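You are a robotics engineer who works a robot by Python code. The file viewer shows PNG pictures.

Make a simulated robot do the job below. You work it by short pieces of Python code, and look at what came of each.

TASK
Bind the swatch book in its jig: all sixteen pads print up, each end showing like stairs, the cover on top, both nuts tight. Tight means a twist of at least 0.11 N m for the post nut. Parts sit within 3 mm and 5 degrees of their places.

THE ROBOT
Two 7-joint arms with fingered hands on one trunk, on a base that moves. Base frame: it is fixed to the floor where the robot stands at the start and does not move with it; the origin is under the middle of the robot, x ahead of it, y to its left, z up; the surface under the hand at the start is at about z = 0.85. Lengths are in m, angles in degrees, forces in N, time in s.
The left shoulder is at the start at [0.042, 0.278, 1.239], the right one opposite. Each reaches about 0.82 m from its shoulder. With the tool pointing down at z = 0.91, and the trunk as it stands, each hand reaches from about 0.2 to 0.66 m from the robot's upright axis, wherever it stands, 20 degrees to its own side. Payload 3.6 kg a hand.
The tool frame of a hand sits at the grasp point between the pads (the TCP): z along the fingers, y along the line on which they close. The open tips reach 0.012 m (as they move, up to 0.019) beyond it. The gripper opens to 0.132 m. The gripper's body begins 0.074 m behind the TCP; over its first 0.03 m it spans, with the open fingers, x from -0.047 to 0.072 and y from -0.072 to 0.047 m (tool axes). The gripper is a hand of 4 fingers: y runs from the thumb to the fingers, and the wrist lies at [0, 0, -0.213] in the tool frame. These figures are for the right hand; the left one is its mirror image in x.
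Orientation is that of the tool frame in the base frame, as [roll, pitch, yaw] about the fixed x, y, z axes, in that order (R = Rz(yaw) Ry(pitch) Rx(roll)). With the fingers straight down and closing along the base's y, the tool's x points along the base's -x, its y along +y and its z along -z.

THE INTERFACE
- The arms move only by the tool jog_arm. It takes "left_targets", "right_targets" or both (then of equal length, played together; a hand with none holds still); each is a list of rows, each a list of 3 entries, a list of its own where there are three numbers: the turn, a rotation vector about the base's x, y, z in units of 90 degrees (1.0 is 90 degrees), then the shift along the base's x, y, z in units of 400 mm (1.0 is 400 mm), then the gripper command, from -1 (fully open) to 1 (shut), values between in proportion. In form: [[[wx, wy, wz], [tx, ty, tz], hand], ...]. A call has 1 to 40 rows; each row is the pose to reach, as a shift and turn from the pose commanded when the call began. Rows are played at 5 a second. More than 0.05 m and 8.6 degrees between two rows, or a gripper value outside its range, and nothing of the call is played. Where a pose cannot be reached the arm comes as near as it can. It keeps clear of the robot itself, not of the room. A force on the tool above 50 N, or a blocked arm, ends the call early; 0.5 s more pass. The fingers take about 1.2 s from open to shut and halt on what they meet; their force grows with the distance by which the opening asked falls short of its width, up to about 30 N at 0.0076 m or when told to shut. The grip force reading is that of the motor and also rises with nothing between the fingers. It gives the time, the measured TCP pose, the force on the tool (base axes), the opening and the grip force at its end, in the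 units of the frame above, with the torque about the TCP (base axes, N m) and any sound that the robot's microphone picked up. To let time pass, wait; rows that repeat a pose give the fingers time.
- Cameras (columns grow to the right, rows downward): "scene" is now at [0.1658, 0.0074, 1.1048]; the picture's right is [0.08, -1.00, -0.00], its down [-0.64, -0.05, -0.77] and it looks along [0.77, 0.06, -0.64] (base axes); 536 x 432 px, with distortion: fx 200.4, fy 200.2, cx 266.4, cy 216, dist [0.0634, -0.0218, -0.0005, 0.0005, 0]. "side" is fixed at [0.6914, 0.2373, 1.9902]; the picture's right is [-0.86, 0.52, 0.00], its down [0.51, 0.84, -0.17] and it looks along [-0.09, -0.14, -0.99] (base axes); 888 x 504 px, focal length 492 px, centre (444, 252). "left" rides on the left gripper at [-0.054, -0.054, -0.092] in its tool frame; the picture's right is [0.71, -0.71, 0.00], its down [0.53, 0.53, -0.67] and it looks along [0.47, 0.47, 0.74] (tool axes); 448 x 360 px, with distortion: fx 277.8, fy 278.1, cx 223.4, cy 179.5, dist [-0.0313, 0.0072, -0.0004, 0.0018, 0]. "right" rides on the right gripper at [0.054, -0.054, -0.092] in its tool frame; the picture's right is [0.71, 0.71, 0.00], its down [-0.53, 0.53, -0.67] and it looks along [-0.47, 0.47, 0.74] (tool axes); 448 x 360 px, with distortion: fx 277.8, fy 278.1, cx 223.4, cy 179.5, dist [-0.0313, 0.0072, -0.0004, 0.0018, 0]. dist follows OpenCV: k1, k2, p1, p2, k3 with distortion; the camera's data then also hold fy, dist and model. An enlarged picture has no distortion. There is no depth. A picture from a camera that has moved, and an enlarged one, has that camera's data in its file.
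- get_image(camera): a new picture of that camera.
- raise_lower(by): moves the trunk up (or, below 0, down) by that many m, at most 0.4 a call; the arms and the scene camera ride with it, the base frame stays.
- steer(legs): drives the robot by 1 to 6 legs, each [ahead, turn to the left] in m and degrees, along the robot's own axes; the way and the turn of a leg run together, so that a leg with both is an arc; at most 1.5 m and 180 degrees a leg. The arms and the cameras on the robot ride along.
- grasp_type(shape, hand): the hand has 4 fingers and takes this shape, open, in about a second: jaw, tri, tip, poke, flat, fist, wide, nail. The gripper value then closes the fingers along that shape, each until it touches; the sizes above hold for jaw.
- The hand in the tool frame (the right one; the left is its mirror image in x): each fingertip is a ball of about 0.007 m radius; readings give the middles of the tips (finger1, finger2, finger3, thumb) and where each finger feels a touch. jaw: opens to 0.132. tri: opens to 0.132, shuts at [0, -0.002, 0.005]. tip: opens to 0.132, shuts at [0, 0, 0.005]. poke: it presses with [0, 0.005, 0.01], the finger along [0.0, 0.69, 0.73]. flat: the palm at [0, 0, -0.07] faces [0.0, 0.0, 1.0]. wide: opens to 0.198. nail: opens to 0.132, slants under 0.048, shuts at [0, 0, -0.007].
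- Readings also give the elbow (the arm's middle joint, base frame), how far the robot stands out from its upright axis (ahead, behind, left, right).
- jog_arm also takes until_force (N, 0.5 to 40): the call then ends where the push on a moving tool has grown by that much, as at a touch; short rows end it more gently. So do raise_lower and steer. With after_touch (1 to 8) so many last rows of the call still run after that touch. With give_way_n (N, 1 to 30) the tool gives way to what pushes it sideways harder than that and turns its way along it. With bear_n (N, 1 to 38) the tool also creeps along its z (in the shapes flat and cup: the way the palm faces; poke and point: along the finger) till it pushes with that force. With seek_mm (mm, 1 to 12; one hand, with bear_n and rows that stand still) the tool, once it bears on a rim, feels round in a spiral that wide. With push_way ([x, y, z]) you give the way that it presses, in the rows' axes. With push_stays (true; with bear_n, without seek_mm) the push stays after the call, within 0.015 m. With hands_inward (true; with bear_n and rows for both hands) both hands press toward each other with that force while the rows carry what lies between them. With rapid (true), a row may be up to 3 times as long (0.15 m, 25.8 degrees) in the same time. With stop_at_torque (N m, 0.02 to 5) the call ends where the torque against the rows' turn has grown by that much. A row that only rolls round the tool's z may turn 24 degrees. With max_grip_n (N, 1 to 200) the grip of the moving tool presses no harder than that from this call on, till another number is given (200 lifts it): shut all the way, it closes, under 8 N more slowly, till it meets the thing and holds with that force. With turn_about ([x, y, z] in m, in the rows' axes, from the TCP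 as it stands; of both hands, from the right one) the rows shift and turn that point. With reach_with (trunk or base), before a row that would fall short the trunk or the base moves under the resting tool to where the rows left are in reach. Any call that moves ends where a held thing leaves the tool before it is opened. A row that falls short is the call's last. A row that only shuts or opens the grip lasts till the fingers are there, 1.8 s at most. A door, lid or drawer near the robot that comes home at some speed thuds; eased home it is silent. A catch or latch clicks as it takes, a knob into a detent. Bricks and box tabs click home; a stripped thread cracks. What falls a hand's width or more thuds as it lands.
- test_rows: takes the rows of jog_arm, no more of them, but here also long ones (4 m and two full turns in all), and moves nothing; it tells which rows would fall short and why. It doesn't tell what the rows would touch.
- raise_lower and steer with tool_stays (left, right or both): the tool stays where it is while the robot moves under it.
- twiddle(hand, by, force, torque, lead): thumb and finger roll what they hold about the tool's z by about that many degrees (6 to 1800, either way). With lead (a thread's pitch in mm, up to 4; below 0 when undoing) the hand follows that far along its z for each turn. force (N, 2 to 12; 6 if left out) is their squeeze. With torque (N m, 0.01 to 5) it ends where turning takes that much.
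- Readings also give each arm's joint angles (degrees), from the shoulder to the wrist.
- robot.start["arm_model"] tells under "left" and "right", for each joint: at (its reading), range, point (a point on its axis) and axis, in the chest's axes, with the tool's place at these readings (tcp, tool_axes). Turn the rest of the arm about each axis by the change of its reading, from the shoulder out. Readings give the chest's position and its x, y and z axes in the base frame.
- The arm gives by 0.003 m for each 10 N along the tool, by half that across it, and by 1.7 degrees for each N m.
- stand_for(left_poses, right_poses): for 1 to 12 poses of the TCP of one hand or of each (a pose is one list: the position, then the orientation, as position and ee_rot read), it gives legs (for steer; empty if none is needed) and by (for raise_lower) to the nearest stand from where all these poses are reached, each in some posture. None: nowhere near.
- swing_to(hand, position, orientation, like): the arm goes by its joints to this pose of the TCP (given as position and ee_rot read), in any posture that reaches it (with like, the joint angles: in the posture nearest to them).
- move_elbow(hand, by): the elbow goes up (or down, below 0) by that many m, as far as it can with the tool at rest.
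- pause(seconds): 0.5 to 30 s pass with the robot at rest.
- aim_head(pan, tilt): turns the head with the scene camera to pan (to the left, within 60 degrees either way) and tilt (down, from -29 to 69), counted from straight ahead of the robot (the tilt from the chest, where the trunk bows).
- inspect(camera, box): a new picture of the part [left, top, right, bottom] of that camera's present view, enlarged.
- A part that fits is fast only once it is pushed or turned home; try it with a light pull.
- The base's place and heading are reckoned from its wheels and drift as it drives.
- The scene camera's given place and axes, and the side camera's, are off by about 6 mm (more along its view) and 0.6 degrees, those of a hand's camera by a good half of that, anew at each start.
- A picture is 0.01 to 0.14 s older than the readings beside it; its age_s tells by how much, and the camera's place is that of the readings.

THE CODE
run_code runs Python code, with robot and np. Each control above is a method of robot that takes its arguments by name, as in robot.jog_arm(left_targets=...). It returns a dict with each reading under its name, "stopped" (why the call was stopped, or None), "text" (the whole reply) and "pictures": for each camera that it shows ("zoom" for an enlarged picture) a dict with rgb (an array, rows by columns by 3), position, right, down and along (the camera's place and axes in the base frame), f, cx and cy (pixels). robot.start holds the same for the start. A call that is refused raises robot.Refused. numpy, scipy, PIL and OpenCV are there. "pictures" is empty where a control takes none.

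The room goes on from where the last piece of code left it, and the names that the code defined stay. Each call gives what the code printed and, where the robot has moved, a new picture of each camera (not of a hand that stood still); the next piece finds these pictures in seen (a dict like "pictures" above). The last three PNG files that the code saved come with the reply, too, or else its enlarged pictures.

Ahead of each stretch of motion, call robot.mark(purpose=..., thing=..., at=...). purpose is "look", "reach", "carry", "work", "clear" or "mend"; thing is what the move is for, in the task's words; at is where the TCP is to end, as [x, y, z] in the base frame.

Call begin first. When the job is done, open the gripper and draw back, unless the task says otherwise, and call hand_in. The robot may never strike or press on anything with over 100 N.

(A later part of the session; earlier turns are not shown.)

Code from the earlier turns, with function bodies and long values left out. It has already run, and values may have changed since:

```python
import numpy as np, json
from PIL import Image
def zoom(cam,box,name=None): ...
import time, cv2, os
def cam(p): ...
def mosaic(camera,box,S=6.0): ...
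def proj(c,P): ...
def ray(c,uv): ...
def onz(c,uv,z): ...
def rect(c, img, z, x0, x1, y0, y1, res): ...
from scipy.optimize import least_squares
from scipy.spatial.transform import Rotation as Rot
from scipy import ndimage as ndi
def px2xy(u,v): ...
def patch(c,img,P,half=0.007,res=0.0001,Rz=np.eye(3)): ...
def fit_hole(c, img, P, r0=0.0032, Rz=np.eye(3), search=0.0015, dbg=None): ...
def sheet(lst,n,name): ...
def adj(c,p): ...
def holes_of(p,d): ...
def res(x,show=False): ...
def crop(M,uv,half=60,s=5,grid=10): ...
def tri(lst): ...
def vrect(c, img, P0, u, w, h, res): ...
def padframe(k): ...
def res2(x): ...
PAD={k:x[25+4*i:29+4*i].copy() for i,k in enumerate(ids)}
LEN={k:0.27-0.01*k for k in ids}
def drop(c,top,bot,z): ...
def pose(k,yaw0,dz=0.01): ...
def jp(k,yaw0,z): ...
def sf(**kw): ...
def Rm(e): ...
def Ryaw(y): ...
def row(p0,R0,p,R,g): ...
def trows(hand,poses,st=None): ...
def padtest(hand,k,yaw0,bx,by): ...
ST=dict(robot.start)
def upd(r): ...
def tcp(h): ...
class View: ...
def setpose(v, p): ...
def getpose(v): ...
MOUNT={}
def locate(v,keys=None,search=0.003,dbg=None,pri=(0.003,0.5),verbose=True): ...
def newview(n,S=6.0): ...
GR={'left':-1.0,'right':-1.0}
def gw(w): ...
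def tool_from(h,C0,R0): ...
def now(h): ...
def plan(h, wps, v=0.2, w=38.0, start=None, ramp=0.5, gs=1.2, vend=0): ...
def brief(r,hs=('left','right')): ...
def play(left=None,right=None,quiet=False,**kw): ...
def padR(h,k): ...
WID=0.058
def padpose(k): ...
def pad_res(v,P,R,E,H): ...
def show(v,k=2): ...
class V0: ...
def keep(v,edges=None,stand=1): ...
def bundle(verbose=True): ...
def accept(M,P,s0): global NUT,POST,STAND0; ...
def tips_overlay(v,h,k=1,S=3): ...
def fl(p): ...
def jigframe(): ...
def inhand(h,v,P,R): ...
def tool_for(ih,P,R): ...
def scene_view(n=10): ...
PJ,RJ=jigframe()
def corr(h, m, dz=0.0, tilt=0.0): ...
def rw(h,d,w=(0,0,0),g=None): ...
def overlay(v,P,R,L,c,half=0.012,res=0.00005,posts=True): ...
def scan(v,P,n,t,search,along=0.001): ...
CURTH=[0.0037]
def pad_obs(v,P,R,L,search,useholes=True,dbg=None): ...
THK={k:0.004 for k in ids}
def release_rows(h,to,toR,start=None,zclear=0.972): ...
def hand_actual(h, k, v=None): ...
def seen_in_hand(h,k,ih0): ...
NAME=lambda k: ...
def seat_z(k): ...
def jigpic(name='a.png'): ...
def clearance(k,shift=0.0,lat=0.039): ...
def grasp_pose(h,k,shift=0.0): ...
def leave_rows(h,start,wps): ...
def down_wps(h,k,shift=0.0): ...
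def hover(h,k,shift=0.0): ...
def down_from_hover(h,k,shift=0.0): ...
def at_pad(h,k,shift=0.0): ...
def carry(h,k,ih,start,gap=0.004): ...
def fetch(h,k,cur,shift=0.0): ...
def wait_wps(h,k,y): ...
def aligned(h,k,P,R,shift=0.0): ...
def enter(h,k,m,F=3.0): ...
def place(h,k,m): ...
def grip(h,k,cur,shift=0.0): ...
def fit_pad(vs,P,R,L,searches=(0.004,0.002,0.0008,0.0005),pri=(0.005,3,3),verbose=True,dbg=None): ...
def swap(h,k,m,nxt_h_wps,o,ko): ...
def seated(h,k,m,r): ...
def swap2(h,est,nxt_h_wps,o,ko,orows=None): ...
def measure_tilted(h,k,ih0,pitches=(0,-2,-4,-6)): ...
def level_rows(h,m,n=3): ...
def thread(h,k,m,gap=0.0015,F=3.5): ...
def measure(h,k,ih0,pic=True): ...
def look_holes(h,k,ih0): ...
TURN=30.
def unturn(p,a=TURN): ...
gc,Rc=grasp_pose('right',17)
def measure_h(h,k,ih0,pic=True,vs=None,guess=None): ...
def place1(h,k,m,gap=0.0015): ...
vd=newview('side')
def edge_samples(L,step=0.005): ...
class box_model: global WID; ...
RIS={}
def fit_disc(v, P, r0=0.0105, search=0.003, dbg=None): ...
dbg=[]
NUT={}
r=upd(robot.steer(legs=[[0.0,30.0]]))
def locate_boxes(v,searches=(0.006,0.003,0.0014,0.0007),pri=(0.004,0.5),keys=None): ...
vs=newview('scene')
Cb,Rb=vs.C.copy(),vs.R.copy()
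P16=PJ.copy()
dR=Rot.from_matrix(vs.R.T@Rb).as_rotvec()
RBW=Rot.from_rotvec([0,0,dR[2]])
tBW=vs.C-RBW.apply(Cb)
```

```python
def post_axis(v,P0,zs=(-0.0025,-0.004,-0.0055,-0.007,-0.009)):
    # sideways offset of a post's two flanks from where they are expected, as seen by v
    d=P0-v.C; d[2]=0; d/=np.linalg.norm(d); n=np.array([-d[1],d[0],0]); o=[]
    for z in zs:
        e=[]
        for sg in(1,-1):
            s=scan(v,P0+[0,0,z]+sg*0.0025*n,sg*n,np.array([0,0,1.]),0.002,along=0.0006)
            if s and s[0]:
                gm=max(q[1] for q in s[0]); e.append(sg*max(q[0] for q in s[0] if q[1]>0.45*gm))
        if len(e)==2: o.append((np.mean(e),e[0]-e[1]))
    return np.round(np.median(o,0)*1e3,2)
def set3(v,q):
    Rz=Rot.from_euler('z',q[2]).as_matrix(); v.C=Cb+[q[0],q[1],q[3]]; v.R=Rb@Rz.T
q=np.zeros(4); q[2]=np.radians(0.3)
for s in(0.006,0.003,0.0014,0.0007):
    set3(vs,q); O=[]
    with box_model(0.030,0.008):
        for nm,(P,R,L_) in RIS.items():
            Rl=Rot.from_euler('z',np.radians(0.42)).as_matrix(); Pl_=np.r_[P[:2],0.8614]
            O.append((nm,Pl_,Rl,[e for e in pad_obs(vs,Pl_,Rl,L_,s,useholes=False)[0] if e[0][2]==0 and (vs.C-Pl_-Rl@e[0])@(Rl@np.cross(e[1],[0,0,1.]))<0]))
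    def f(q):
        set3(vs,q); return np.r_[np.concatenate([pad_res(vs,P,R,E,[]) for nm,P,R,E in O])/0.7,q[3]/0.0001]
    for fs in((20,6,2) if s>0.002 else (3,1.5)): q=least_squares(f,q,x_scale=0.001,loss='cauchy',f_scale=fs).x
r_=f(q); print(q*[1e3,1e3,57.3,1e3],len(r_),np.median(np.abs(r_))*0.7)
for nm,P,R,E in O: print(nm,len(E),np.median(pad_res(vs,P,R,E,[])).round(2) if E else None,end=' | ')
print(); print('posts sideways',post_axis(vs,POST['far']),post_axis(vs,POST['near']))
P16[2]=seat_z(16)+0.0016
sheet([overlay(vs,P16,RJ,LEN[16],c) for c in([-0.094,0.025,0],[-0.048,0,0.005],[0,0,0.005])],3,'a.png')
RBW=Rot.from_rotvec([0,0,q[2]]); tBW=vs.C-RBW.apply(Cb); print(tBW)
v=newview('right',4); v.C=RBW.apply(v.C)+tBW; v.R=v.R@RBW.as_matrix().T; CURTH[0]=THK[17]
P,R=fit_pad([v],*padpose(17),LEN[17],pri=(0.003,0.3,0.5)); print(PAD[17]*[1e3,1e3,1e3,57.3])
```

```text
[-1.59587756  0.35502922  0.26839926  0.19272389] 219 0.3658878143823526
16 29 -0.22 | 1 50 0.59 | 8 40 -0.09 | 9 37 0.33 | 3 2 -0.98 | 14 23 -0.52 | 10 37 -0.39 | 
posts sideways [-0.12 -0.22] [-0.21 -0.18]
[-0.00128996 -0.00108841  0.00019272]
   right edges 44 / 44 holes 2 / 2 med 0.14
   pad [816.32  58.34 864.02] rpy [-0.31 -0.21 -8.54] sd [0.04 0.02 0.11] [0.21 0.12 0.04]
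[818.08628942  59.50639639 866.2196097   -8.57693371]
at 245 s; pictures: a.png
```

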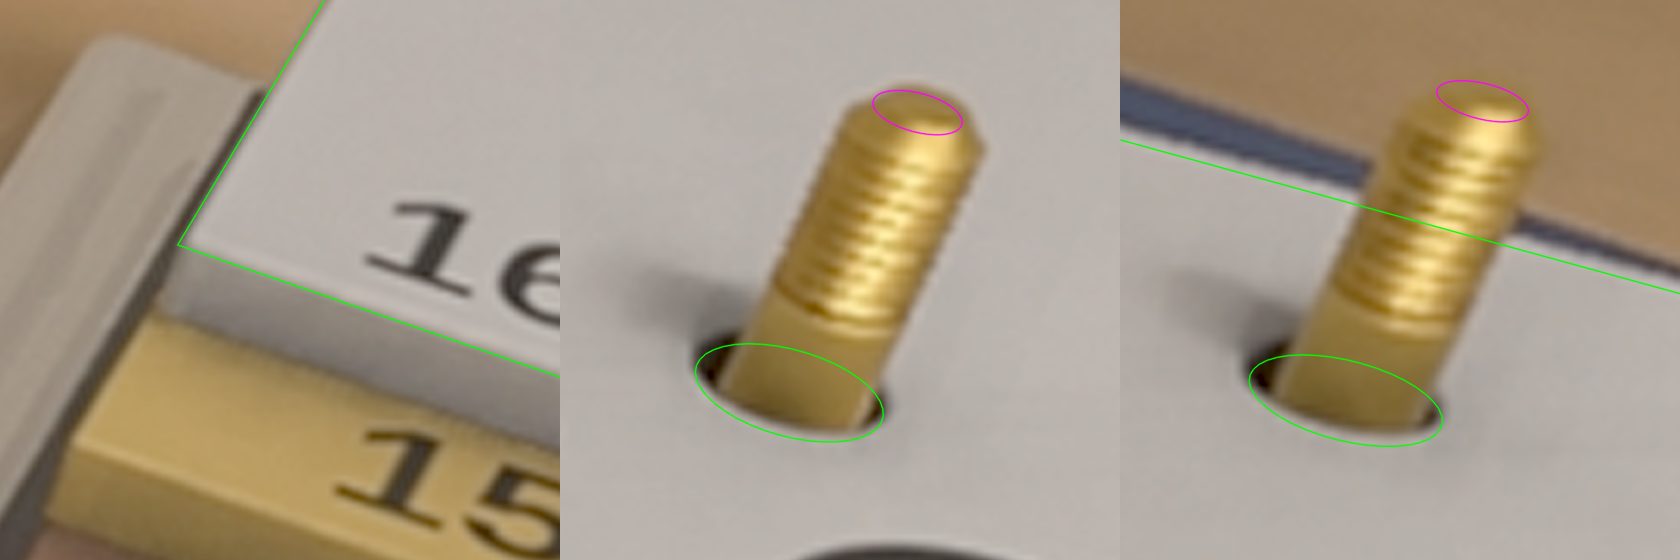

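```python
import inspect as _i
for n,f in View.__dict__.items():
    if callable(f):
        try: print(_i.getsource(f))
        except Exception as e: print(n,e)
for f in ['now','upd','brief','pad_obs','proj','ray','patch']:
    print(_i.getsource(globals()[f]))
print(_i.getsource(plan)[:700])
print(MOUNT)
for c in ['scene','side','right']:
    r=robot.get_image(camera=c); Image.fromarray(r['pictures'][c]['rgb']).save(c+'.png')
```

```text
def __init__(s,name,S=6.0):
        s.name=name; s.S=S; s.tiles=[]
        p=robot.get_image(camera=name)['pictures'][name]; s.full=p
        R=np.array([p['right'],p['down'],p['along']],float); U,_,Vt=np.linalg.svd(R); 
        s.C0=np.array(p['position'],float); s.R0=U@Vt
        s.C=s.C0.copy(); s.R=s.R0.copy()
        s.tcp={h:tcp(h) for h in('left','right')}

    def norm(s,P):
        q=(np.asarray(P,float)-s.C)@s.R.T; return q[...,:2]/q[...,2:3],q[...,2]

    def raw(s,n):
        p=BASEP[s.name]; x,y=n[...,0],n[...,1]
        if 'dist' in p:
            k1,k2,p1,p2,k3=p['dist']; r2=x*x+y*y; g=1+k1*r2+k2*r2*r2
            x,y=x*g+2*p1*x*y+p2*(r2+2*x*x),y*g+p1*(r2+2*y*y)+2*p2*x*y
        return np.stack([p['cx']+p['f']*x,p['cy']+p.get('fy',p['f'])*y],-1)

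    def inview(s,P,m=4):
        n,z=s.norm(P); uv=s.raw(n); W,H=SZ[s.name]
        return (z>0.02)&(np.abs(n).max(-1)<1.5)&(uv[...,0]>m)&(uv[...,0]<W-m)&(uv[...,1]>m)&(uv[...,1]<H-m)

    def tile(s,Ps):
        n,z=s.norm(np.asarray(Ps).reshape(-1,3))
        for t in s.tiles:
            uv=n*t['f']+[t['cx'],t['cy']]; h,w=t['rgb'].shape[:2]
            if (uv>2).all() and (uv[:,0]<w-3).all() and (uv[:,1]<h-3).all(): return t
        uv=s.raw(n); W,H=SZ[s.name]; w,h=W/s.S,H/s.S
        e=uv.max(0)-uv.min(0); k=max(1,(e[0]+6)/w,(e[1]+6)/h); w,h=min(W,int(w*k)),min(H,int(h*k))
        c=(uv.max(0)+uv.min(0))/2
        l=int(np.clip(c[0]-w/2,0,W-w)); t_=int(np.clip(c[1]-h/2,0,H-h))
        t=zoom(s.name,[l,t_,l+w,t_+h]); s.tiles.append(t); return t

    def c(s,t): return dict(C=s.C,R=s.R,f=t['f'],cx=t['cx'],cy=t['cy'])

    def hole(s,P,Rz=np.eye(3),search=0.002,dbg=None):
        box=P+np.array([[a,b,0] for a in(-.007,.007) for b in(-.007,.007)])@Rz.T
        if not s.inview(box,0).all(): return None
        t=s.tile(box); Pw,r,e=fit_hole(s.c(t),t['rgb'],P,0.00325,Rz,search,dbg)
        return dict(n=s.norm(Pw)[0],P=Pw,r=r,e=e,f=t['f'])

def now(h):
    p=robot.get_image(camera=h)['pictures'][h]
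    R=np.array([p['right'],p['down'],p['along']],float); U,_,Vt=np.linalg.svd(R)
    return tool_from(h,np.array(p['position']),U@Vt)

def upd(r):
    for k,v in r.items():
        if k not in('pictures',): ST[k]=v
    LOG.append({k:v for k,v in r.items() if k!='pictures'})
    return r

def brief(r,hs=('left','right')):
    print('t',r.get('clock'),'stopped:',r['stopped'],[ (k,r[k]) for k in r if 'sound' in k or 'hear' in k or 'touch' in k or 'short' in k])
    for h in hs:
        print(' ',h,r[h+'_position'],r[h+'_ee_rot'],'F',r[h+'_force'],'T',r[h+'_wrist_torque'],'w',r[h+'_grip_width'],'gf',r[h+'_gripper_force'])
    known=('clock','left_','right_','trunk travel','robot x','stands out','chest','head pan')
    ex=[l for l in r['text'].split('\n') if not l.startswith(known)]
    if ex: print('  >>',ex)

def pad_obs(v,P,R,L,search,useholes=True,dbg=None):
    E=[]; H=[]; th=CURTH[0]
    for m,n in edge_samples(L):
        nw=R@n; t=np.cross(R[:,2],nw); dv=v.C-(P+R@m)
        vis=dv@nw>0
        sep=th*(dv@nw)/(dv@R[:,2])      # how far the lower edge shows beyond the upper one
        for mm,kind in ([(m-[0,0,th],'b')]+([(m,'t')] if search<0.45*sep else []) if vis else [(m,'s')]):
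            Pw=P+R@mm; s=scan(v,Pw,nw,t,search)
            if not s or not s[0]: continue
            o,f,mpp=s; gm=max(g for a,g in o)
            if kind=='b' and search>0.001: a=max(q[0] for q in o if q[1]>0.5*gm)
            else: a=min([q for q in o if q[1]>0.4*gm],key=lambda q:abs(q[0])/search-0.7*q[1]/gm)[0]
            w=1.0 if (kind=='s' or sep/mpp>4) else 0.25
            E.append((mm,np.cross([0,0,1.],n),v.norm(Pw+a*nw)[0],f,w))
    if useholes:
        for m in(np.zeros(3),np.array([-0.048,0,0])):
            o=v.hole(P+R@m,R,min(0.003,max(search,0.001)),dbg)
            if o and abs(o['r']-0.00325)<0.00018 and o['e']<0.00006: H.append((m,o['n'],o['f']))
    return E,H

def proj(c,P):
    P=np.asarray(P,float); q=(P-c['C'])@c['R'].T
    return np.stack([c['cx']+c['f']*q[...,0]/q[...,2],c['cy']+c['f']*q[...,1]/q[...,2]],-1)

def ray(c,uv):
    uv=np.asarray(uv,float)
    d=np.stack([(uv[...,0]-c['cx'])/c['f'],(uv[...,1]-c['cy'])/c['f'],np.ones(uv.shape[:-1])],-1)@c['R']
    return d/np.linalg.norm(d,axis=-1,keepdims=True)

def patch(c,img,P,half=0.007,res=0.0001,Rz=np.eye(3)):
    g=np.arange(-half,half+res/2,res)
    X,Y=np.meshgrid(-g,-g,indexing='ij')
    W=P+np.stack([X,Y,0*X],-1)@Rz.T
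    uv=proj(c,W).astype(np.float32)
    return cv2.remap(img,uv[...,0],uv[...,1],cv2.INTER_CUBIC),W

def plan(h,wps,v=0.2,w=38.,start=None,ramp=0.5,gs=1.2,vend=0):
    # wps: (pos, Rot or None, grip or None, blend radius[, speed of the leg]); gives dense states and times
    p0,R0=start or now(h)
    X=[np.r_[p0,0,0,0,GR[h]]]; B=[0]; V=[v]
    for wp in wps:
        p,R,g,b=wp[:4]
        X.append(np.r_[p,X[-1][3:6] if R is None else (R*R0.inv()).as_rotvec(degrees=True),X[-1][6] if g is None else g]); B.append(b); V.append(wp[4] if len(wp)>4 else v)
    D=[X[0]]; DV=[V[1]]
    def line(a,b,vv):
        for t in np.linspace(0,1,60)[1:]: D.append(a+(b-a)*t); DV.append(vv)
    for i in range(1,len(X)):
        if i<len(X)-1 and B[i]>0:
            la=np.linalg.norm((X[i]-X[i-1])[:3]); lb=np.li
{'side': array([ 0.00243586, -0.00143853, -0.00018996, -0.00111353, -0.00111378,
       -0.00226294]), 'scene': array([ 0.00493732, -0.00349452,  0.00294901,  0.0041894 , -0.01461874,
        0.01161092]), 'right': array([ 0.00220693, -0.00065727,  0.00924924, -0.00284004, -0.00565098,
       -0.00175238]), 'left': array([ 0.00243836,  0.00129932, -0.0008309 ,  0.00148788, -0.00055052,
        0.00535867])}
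at 245 s; pictures: scene.png, side.png, right.png
```

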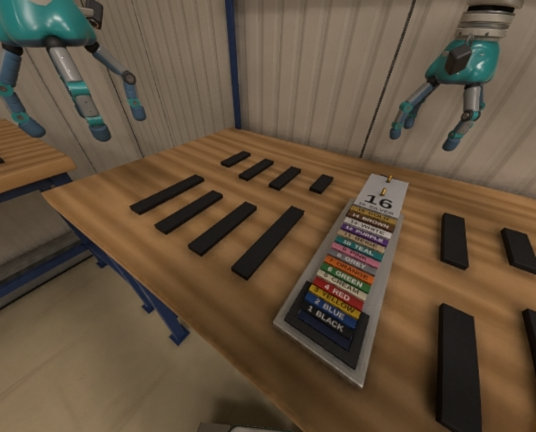

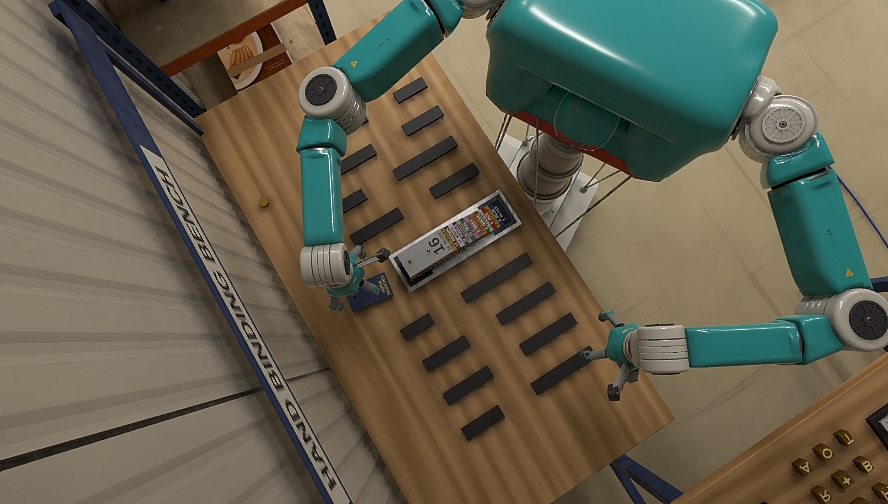

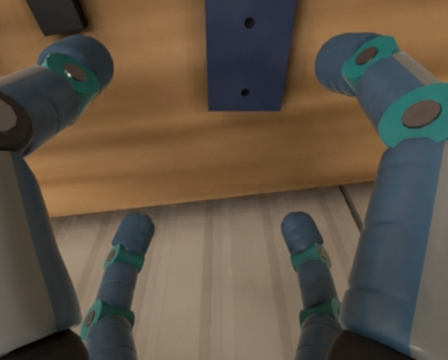

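```python
print(RBW.as_rotvec(degrees=True),tBW)
def newview(n,S=6.0):
    v=View(n,S)
    if n!='side':
        v.C0=RBW.apply(v.C0)+tBW; v.R0=v.R0@RBW.as_matrix().T
    setpose(v,MOUNT[n]); return v
def now(h):
    p=robot.get_image(camera=h)['pictures'][h]
    R=np.array([p['right'],p['down'],p['along']],float); U,_,Vt=np.linalg.svd(R)
    return tool_from(h,RBW.apply(np.array(p['position']))+tBW,(U@Vt)@RBW.as_matrix().T)
def toB(rows):
    return [[list(map(float,RBW.inv().apply(r[0]))),list(map(float,RBW.inv().apply(r[1]))),r[2]] for r in rows]
def play(left=None,right=None,quiet=False,**kw):
    n=max(len(left or []),len(right or [])); a={}
    for h,rw_ in(('left',left),('right',right)):
        if rw_: a[h+'_targets']=toB(rw_+[rw_[-1]]*(n-len(rw_)))
    r=upd(robot.jog_arm(**a,**kw))
    for h,rw_ in(('left',left),('right',right)):
        if rw_: GR[h]=rw_[-1][2]
    if not quiet: brief(r,[h for h,rw_ in(('left',left),('right',right)) if rw_])
    return r
vs=newview('scene'); print(post_axis(vs,POST['far']),post_axis(vs,POST['near']))
print(now('right')[0],now('right')[1].as_euler('xyz',degrees=True))
cur=at_pad('right',17)
print(cur[0],cur[1].as_euler('xyz',degrees=True))
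rows=down_from_hover('right',17); print(len(rows)); print(np.round([np.r_[np.array(r[0])*90,np.array(r[1])*400,r[2]] for r in rows],2))
print(robot.test_rows(right_targets=toB(rows))['text'])
```

```text
[0.         0.         0.26837949] [-0.00128996 -0.00108841  0.00019272]
[ 0.01 -0.25] [-0.08 -0.21]
[0.79279168 0.04069089 0.98307171] [179.80891755  -0.21446868 126.65747155]
   right edges 44 bad 0 holes 2 tool by pad [794.9  41.2 985.2] minus reading [2.09 0.53 2.17] [ 0.32  0.16 -0.04]
   off by [ 10.08 -22.7  116.98] [ 0.29 -0.03  0.19]
[0.79454774 0.04187348 0.98539485] [179.80891755  -0.21446868 126.61891412]
   right edges 44 bad 0 holes 2 tool by pad [794.9  41.2 985.2] minus reading [2.11 0.51 2.17] [ 0.33  0.17 -0.03]
8
[[-2.0000e-02  0.0000e+00 -1.0000e-02 -6.5000e-01  1.4600e+00 -5.6100e+00
  -4.8000e-01]
 [-7.0000e-02  1.0000e-02 -5.0000e-02 -2.6000e+00  5.8500e+00 -2.2400e+01
  -4.8000e-01]
 [-1.6000e-01  1.0000e-02 -1.1000e-01 -5.7000e+00  1.2830e+01 -4.9170e+01
  -4.8000e-01]
 [-2.6000e-01  2.0000e-02 -1.8000e-01 -8.9900e+00  2.0240e+01 -7.7560e+01
  -4.8000e-01]
 [-2.9000e-01  3.0000e-02 -2.0000e-01 -1.0080e+01  2.2700e+01 -9.6580e+01
  -4.8000e-01]
 [-2.9000e-01  3.0000e-02 -2.0000e-01 -1.0080e+01  2.2700e+01 -1.0771e+02
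  -4.8000e-01]
 [-2.9000e-01  3.0000e-02 -2.0000e-01 -1.0080e+01  2.2700e+01 -1.1467e+02
  -4.8000e-01]
 [-2.9000e-01  3.0000e-02 -2.0000e-01 -1.0080e+01  2.2700e+01 -1.1699e+02
  -4.8000e-01]]
every row is in reach
right fingertips at the last pose, as now bent (base frame): [[0.752, 0.106, 0.86], [0.829, 0.094, 0.862], [0.817, 0.017, 0.862], [0.74, 0.029, 0.86]]
at 245 s; pictures: scene, side, 2675_zoom.png, 2676_zoom.png, 2677_zoom.png
```

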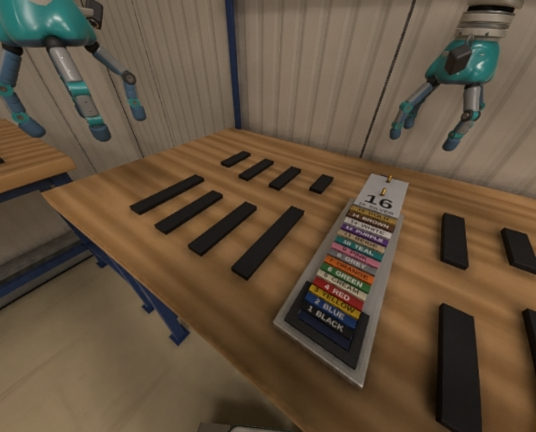

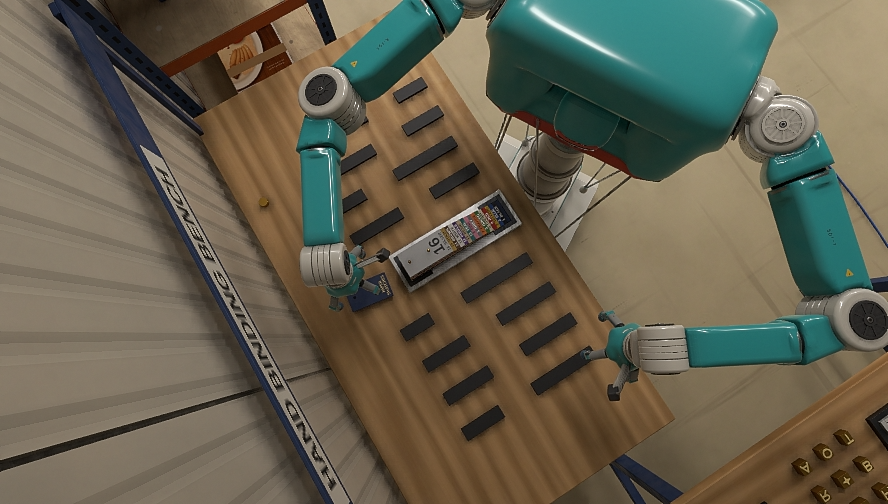

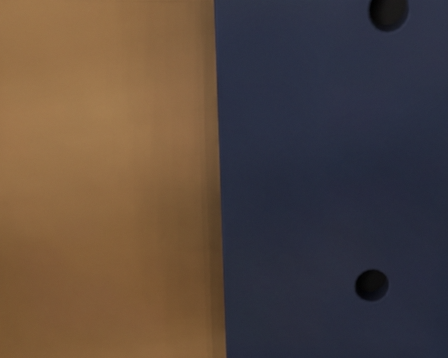

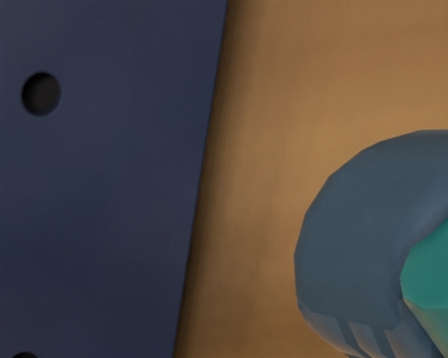

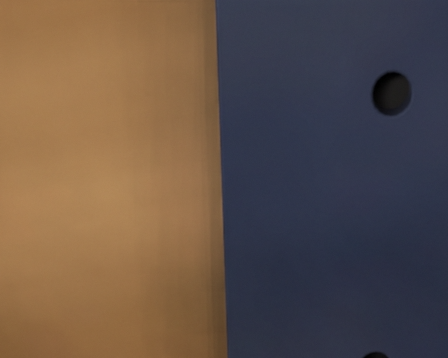

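```python
g,R=grasp_pose('right',17)
robot.mark(purpose='reach',thing='cover',at=fl(g))
r=play(right=rows+[rows[-1]])
cur=at_pad('right',17)
```

```text
t 246.5 stopped: None []
  right [0.7849, 0.0617, 0.8661] [179.8, -0.2, 126.5] F [0.5, -0.2, -0.5] T [-0.02, 0.0, 0.01] w 0.095 gf 0.0
  >> ["right joints allow a turn about the tool's z of: [150.0, -190.0]"]
   right edges 79 bad 1 holes 2 tool by pad [784.1  64.  867.8] minus reading [1.   0.94 0.02] [ 0.05  0.2  -0.07]
   off by [-0.38 -0.53 -0.63] [ 0.26 -0.1   0.15]
at 247 s; pictures: scene, right, side, 2693_zoom.png, 2694_zoom.png, 2695_zoom.png
```

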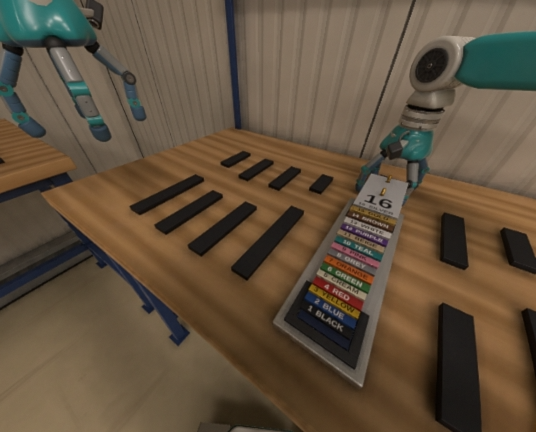

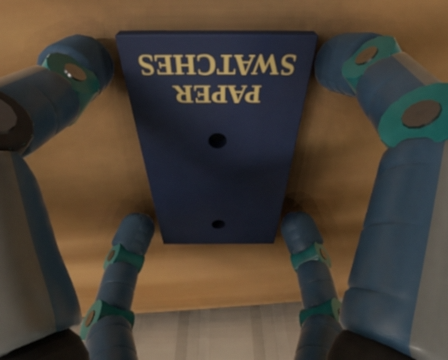

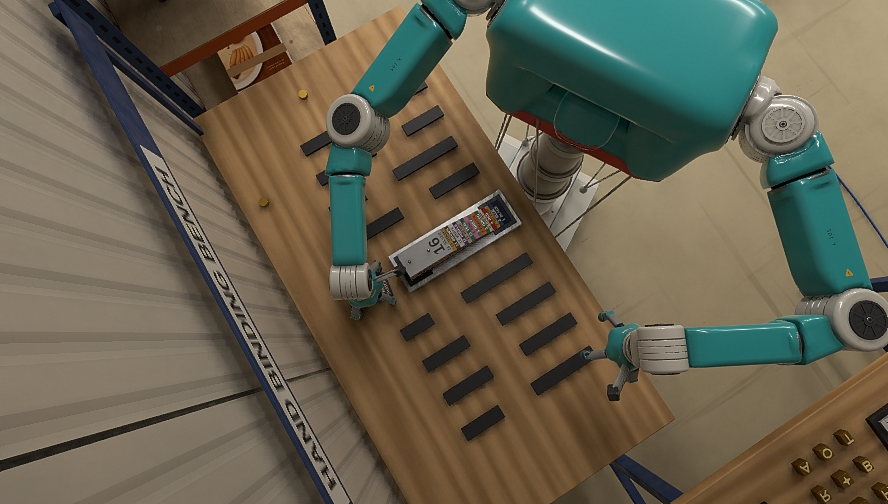

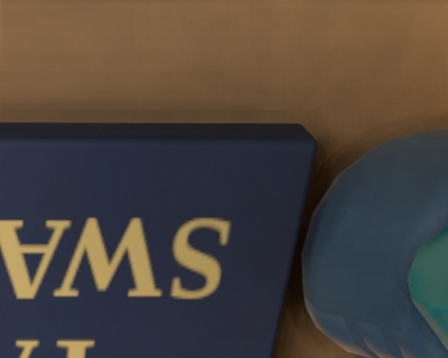

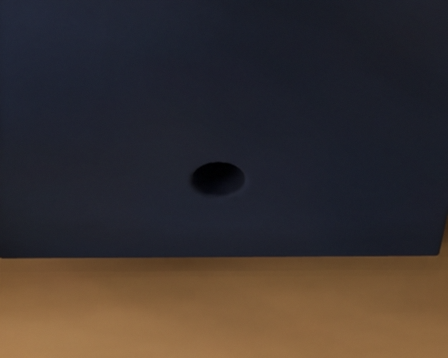

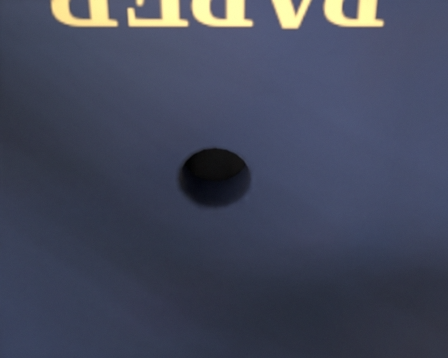

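```python
ok,ih17,st=grip('right',17,cur)
print(ok)
if ok:
    r=carry('right',17,ih17,st)
```

```text
t 247.6 stopped: None [('right_touch', [[0.0454, -0.0042, 0.0058], [-0.0042, 0.0451, 0.0049], [-0.0444, 0.0038, 0.0045], [0.0039, -0.0455, 0.0064]])]
  right [0.7852, 0.0609, 0.8659] [179.8, -0.2, 126.5] F [-0.1, -0.1, -0.1] T [0.01, 0.02, -0.04] w 0.0857 gf 6.3
  >> ["right joints allow a turn about the tool's z of: [150.0, -190.0]"]
   in hand [-24.09  24.07   1.12] mid z 1.2 75 4 2
True
t 250.5 stopped: None [('right_touch', [[0.0441, -0.003, 0.0048], [-0.0031, 0.0444, 0.0053], [-0.0443, 0.003, 0.0049], [0.003, -0.044, 0.0053]])]
  right [0.6371, 0.0633, 0.952] [-179.7, -0.1, 134.8] F [-0.5, -0.2, -0.2] T [-0.01, -0.02, -0.02] w 0.0811 gf 5.6
  >> ["right joints allow a turn about the tool's z of: [130.0, -220.0]"]
at 251 s; pictures: scene, right, side, 2710_zoom.png, 2711_zoom.png, 2712_zoom.png
```

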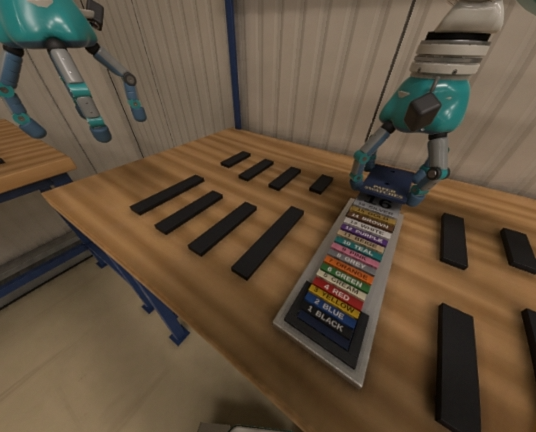

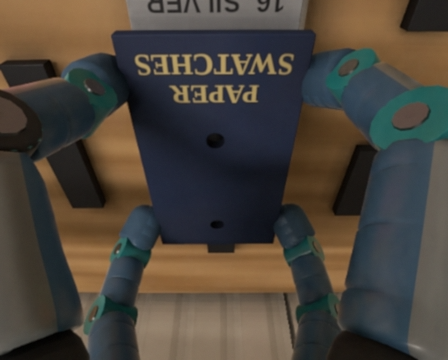

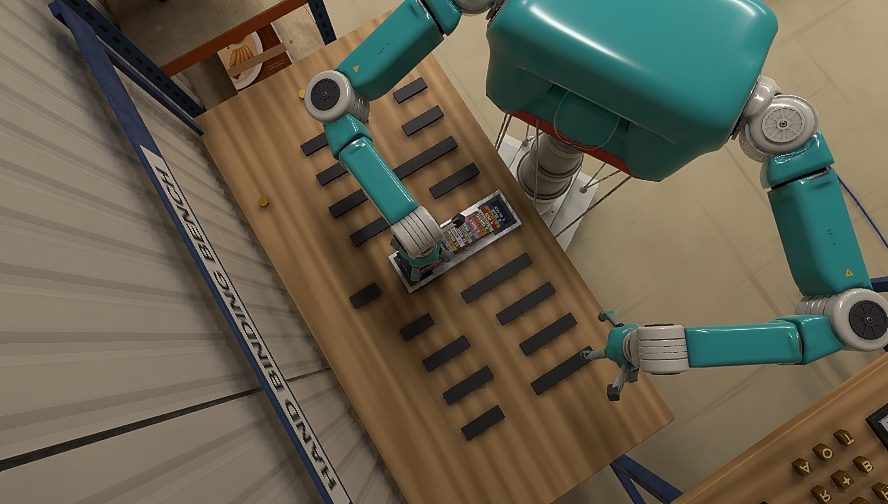

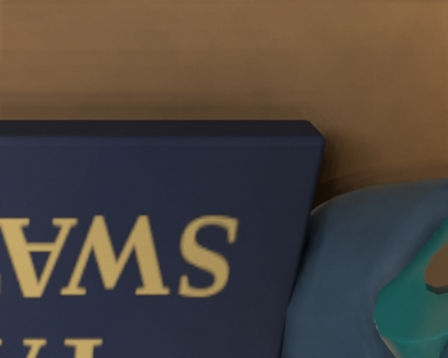

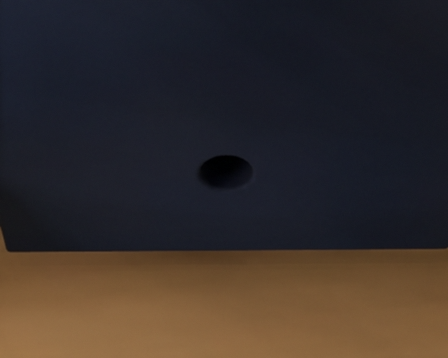

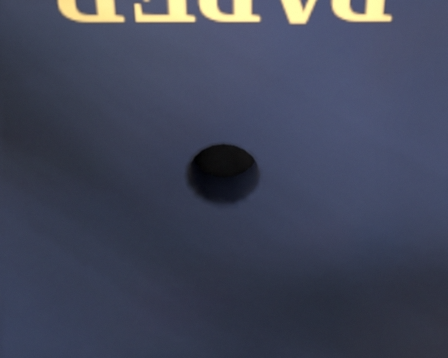

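```python
m=measure_h('right',17,ih17,pic=False)
P,R=m['P'],m['R']; vs=m['vs']; vd=newview('side')
print(P,m['Ph'],Rot.from_matrix(R).as_euler('xyz',degrees=True))
print(post_axis(vs,POST['far']),post_axis(vs,POST['near']))
sheet([overlay(vs,P,R,LEN[17],c) for c in([0.016-LEN[17],-0.02,0],[-0.048,0,0],[0,0,0])]+[overlay(vd,P,R,LEN[17],[0.006,0,0],half=0.016),overlay(vs,P,R,LEN[17],[0.016-LEN[17],0.02,0]),overlay(vs,P,R,LEN[17],[-0.048,0,-0.012],half=0.02)],3,'a.png')
```

```text
hand cam edges/bad/end/holes (69, 5, 42, 2) in hand [-24.05  23.94   1.07] change [ 0.05 -0.13 -0.05] [-0.01  0.32 -0.12] rpy [-0.11  0.31  0.28]
    scene 0.0 [-0.26  0.  ] 3.15 0.072 True
    scene -0.048 [ 0.18 -0.01] 3.25 0.056 True
    side 0.0 [-1.11  0.05] 3.09 0.128 False
    side -0.048 [-1.05  1.77] 3.44 0.178 False
   far hole - post [1.33 0.08 7.39] near [1.22 0.1  7.7 ] res [ 0.19 -0.36 -0.17  0.3 ]
[0.67130592 0.06502249 0.95208048] [0.66907701 0.06472513 0.95290277] [-0.11218775  0.31054995  0.27723228]
numpy/_core/fromnumeric.py:3860: RuntimeWarning: Mean of empty slice.
  return _methods._mean(a, axis=axis, dtype=dtype,
numpy/_core/_methods.py:144: RuntimeWarning: invalid value encountered in scalar divide
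  ret = ret.dtype.type(ret / rcount)
nan [0.85 1.07]
at 251 s; pictures: a.png
```

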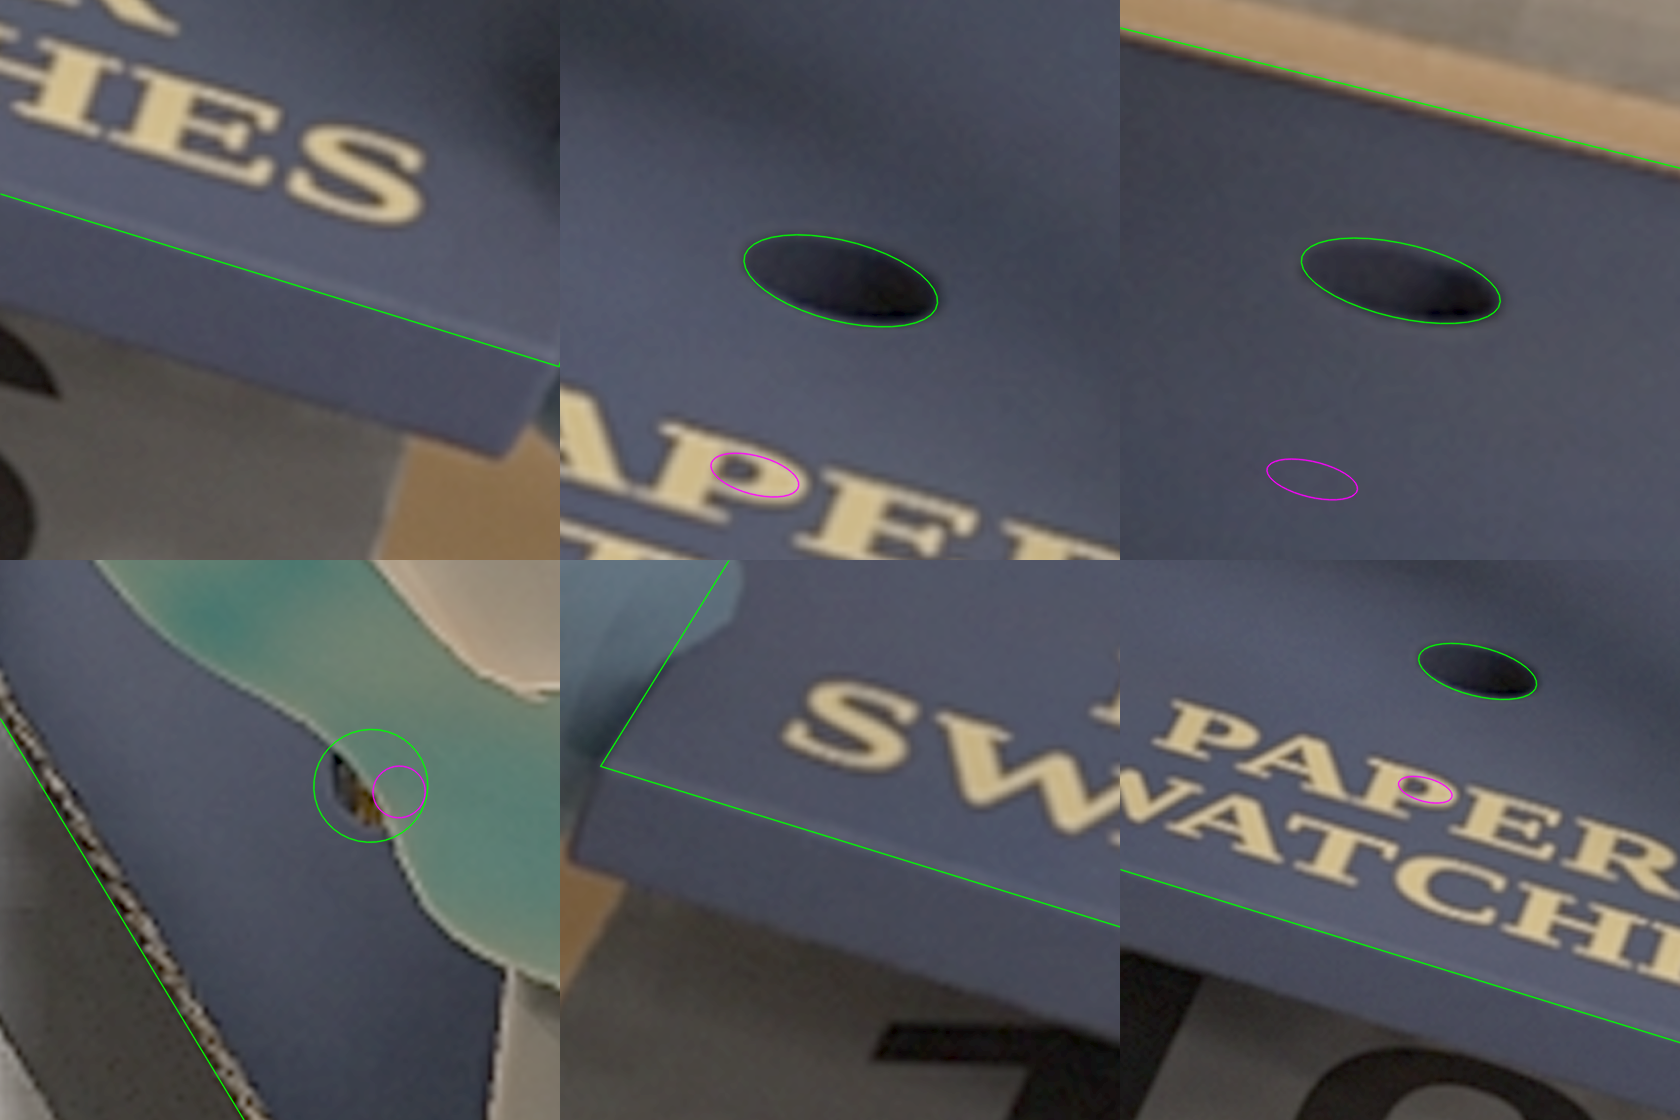

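```python
vd=newview('side'); vs=newview('scene')
print('scene cam',vs.C0, 'before', Cb)
for b in np.linspace(-0.022,0.022,9):
    s=scan(vd,P+R@np.array([0.016,b,0]),R[:,0],R[:,1],0.003,along=0.002)
    print(round(b*1e3), [(round(a*1e3,2),round(float(g),1)) for a,g in s[0]])
print('tail')
for b in np.linspace(-0.026,0.026,9):
    s=scan(vd,P+R@np.array([0.016-0.1,b,0]),R[:,0],R[:,1],0.003,along=0.002)
    print(round(b*1e3), [(round(a*1e3,2),round(float(g),1)) for a,g in s[0]])
for sg in (1,-1):
  print('side',sg)
  for a_ in np.linspace(0.012,-0.08,9):
    s=scan(vd,P+R@np.array([a_,sg*0.029,0]),R[:,1],R[:,0],0.003,along=0.002)
    print(round(a_*1e3), [(round(a*1e3,2),round(float(g),1)) for a,g in s[0]])
im=overlay(vd,P,R,0.1,[-0.034,0,0],half=0.07); Image.fromarray(im).resize((1120,1120)).save('a.png')
```

```text
scene cam [0.29989805 0.06622312 1.10579272] before [0.30830892 0.06458684 1.10579364]
-22 [(np.float64(-1.04), 41.5), (np.float64(0.05), 21.5), (np.float64(0.64), 2.4), (np.float64(1.56), 1.3), (np.float64(2.05), 2.2), (np.float64(2.76), 2.5)]
-16 [(np.float64(-1.08), 16.5), (np.float64(-0.55), 13.9), (np.float64(0.03), 41.9), (np.float64(0.68), 4.4), (np.float64(1.29), 1.5)]
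-11 [(np.float64(-3.02), 2.6), (np.float64(-1.78), 7.8), (np.float64(-1.14), 28.6), (np.float64(-0.51), 31.9), (np.float64(0.1), 14.8)]
-5 [(np.float64(-1.27), 23.0), (np.float64(-0.57), 31.2), (np.float64(0.26), 2.6)]
0 [(np.float64(-1.14), 21.6), (np.float64(-0.46), 24.8), (np.float64(1.83), 1.3)]
5 [(np.float64(-1.15), 26.4), (np.float64(-0.39), 27.3)]
11 [(np.float64(-1.25), 23.8), (np.float64(-0.29), 23.1)]
16 [(np.float64(-1.25), 35.9), (np.float64(-0.27), 37.1), (np.float64(2.62), 1.3)]
22 [(np.float64(-1.26), 26.0), (np.float64(-0.19), 38.6)]
tail
-26 []
-20 []
-13 []
-6 [(np.float64(-1.35), 5.5)]
0 [(np.float64(-1.36), 38.4), (np.float64(-0.05), 8.6), (np.float64(2.27), 3.8)]
7 [(np.float64(-2.05), 22.3), (np.float64(-1.39), 24.4)]
13 [(np.float64(-2.03), 7.6), (np.float64(-1.23), 68.3)]
20 [(np.float64(-1.35), 28.8)]
26 [(np.float64(-2.3), 13.8), (np.float64(-1.27), 45.5), (np.float64(0.27), 14.9), (np.float64(2.03), 4.6)]
side 1
12 [(np.float64(-1.32), 5.5), (np.float64(0.3), 15.9), (np.float64(1.09), 3.0), (np.float64(1.74), 4.4), (np.float64(2.69), 5.4)]
1 [(np.float64(-2.41), 5.9)]
-11 [(np.float64(-2.56), 4.5), (np.float64(-1.65), 4.0), (np.float64(-0.68), 8.3), (np.float64(1.09), 8.4), (np.float64(2.71), 43.3)]
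-23 [(np.float64(-2.74), 61.5), (np.float64(-0.71), 4.4), (np.float64(-0.12), 7.0), (np.float64(0.48), 8.9), (np.float64(2.68), 48.7)]
-34 [(np.float64(-0.39), 17.9), (np.float64(1.67), 3.0), (np.float64(2.63), 43.9)]
-46 [(np.float64(-2.25), 1.2), (np.float64(1.32), 8.3), (np.float64(2.05), 26.4), (np.float64(2.68), 26.7)]
-57 [(np.float64(-2.46), 4.3), (np.float64(-0.49), 23.7), (np.float64(1.56), 2.2), (np.float64(2.54), 45.3)]
-68 [(np.float64(-2.8), 1.3), (np.float64(1.41), 2.2)]
-80 [(np.float64(2.93), 3.0)]
side -1
12 [(np.float64(-1.99), 59.5), (np.float64(-0.83), 7.0), (np.float64(-0.02), 166.6), (np.float64(0.96), 4.6)]
1 [(np.float64(-3.02), 3.0), (np.float64(-0.4), 2.3), (np.float64(1.11), 1.7)]
-11 [(np.float64(1.98), 1.9)]
-23 [(np.float64(-2.66), 1.7), (np.float64(2.74), 1.7)]
-34 [(np.float64(-2.99), 2.8), (np.float64(-1.89), 1.5), (np.float64(-0.61), 1.5), (np.float64(-0.01), 2.8), (np.float64(1.26), 4.1), (np.float64(2.52), 1.7)]
-46 [(np.float64(-2.26), 2.0), (np.float64(-1.8), 1.3), (np.float64(-0.89), 3.4), (np.float64(0.87), 1.6), (np.float64(2.0), 3.4)]
-57 [(np.float64(-2.75), 2.3), (np.float64(-1.32), 2.7), (np.float64(-0.0), 2.4), (np.float64(0.54), 1.8), (np.float64(1.37), 3.8), (np.float64(2.66), 3.6)]
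-68 [(np.float64(-2.4), 1.9), (np.float64(-1.4), 2.5), (np.float64(-0.79), 3.4), (np.float64(-0.04), 1.4), (np.float64(0.54), 3.0), (np.float64(2.55), 1.9)]
-80 [(np.float64(-2.49), 1.6)]
at 251 s; pictures: a.png
```

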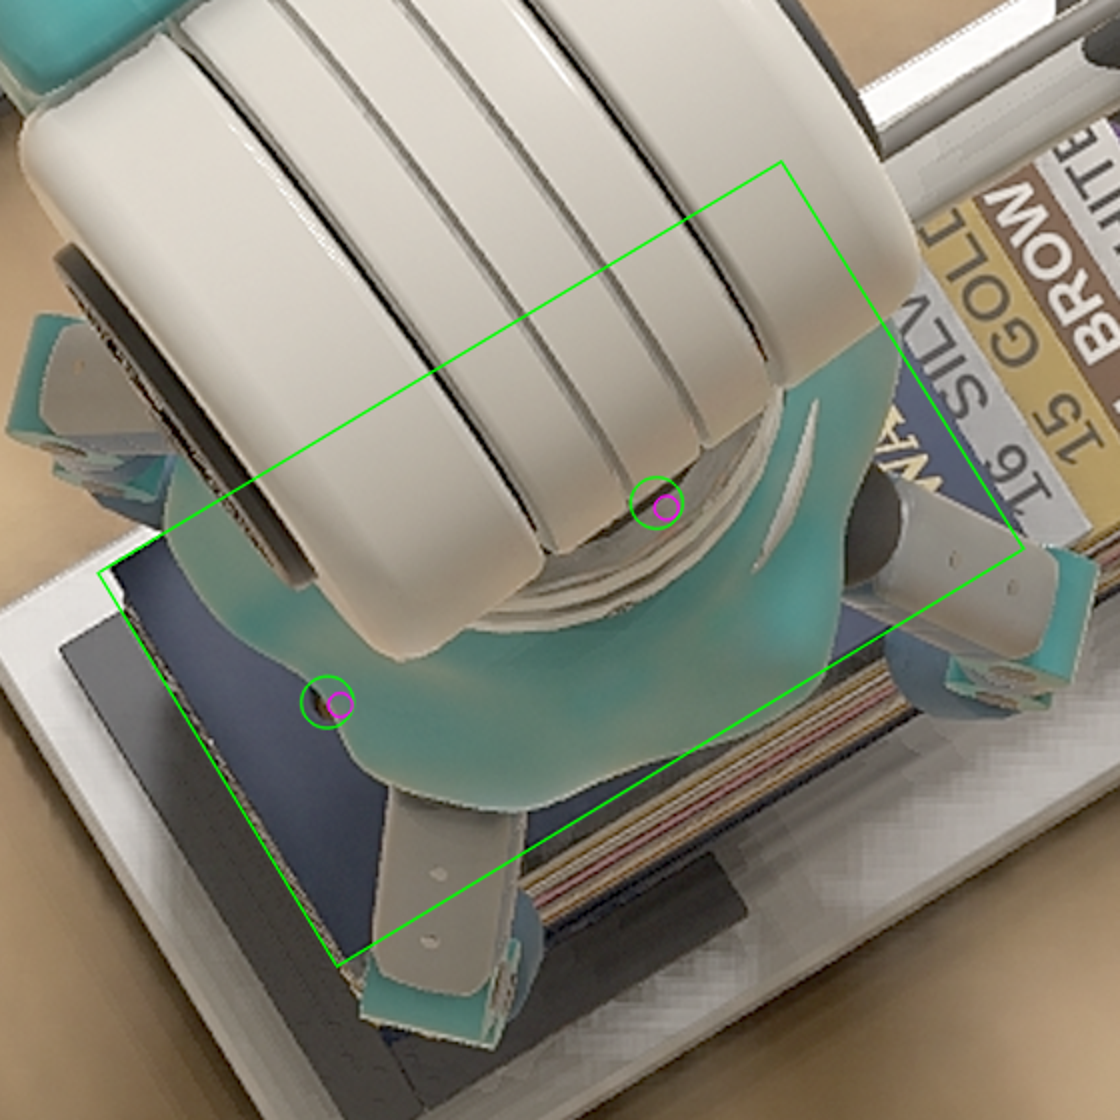

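```python
m['P']=P+np.array([-0.00125,0,0.0005])
THK[16]=0.0057   # takes up the 1.7 mm by which the stack stands higher than 16 x 4 mm
print(seat_z(17))
ok,st=place1('right',17,m,gap=0.001)
m2=measure_h('right',17,m['ih'],pic=False,guess=m['P']-[0,0,0.0143])
vs=m2['vs']; P2,R2=m2['P'],m2['R']
t_=vs.tile(np.array([[0.55,0.02,0.92],[0.55,0.11,0.92],[0.69,0.02,0.96],[0.69,0.11,0.96]])); Image.fromarray(t_['rgb']).resize((1072,864)).save('a.png')
```

```text
0.9371611687947404
   step [-0.02 -0.1   0.  ] [-0.    0.    0.03] down 14.6 rows 9
t 252.8 stopped: None [('right_touch', [[0.044, -0.0025, 0.0054], [-0.0032, 0.0434, 0.005], [-0.0434, 0.0026, 0.0051], [0.0031, -0.0438, 0.0051]])]
  right [0.6371, 0.0635, 0.9388] [-179.7, -0.1, 134.8] F [0.6, -0.5, 0.9] T [0.02, -0.01, 0.01] w 0.0811 gf 5.9
  >> ["right joints allow a turn about the tool's z of: [130.0, -220.0]"]
   gap mm 0.8 True
   hand cam edges/bad/end/holes (72, 3, 42, 0) in hand [-23.99  23.93   0.9 ] change [ 0.05 -0.   -0.17] [-0.02 -0.12  0.01] rpy [-0.25  0.21  0.14]
    scene 0.0 [-1.06 -0.34] 2.98 0.178 False
    scene -0.048 [-0.  0.] 3.01 0.096 True
    side 0.0 [ 0.51 -0.02] 3.39 0.144 False
    side -0.048 [-2.04  1.49] 3.29 0.206 False
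   far hole - post [-1.11  0.35 -5.09] near [-1.22  0.49 -4.86] res [0.   0.01]
at 253 s; pictures: scene, right, side, a.png
```

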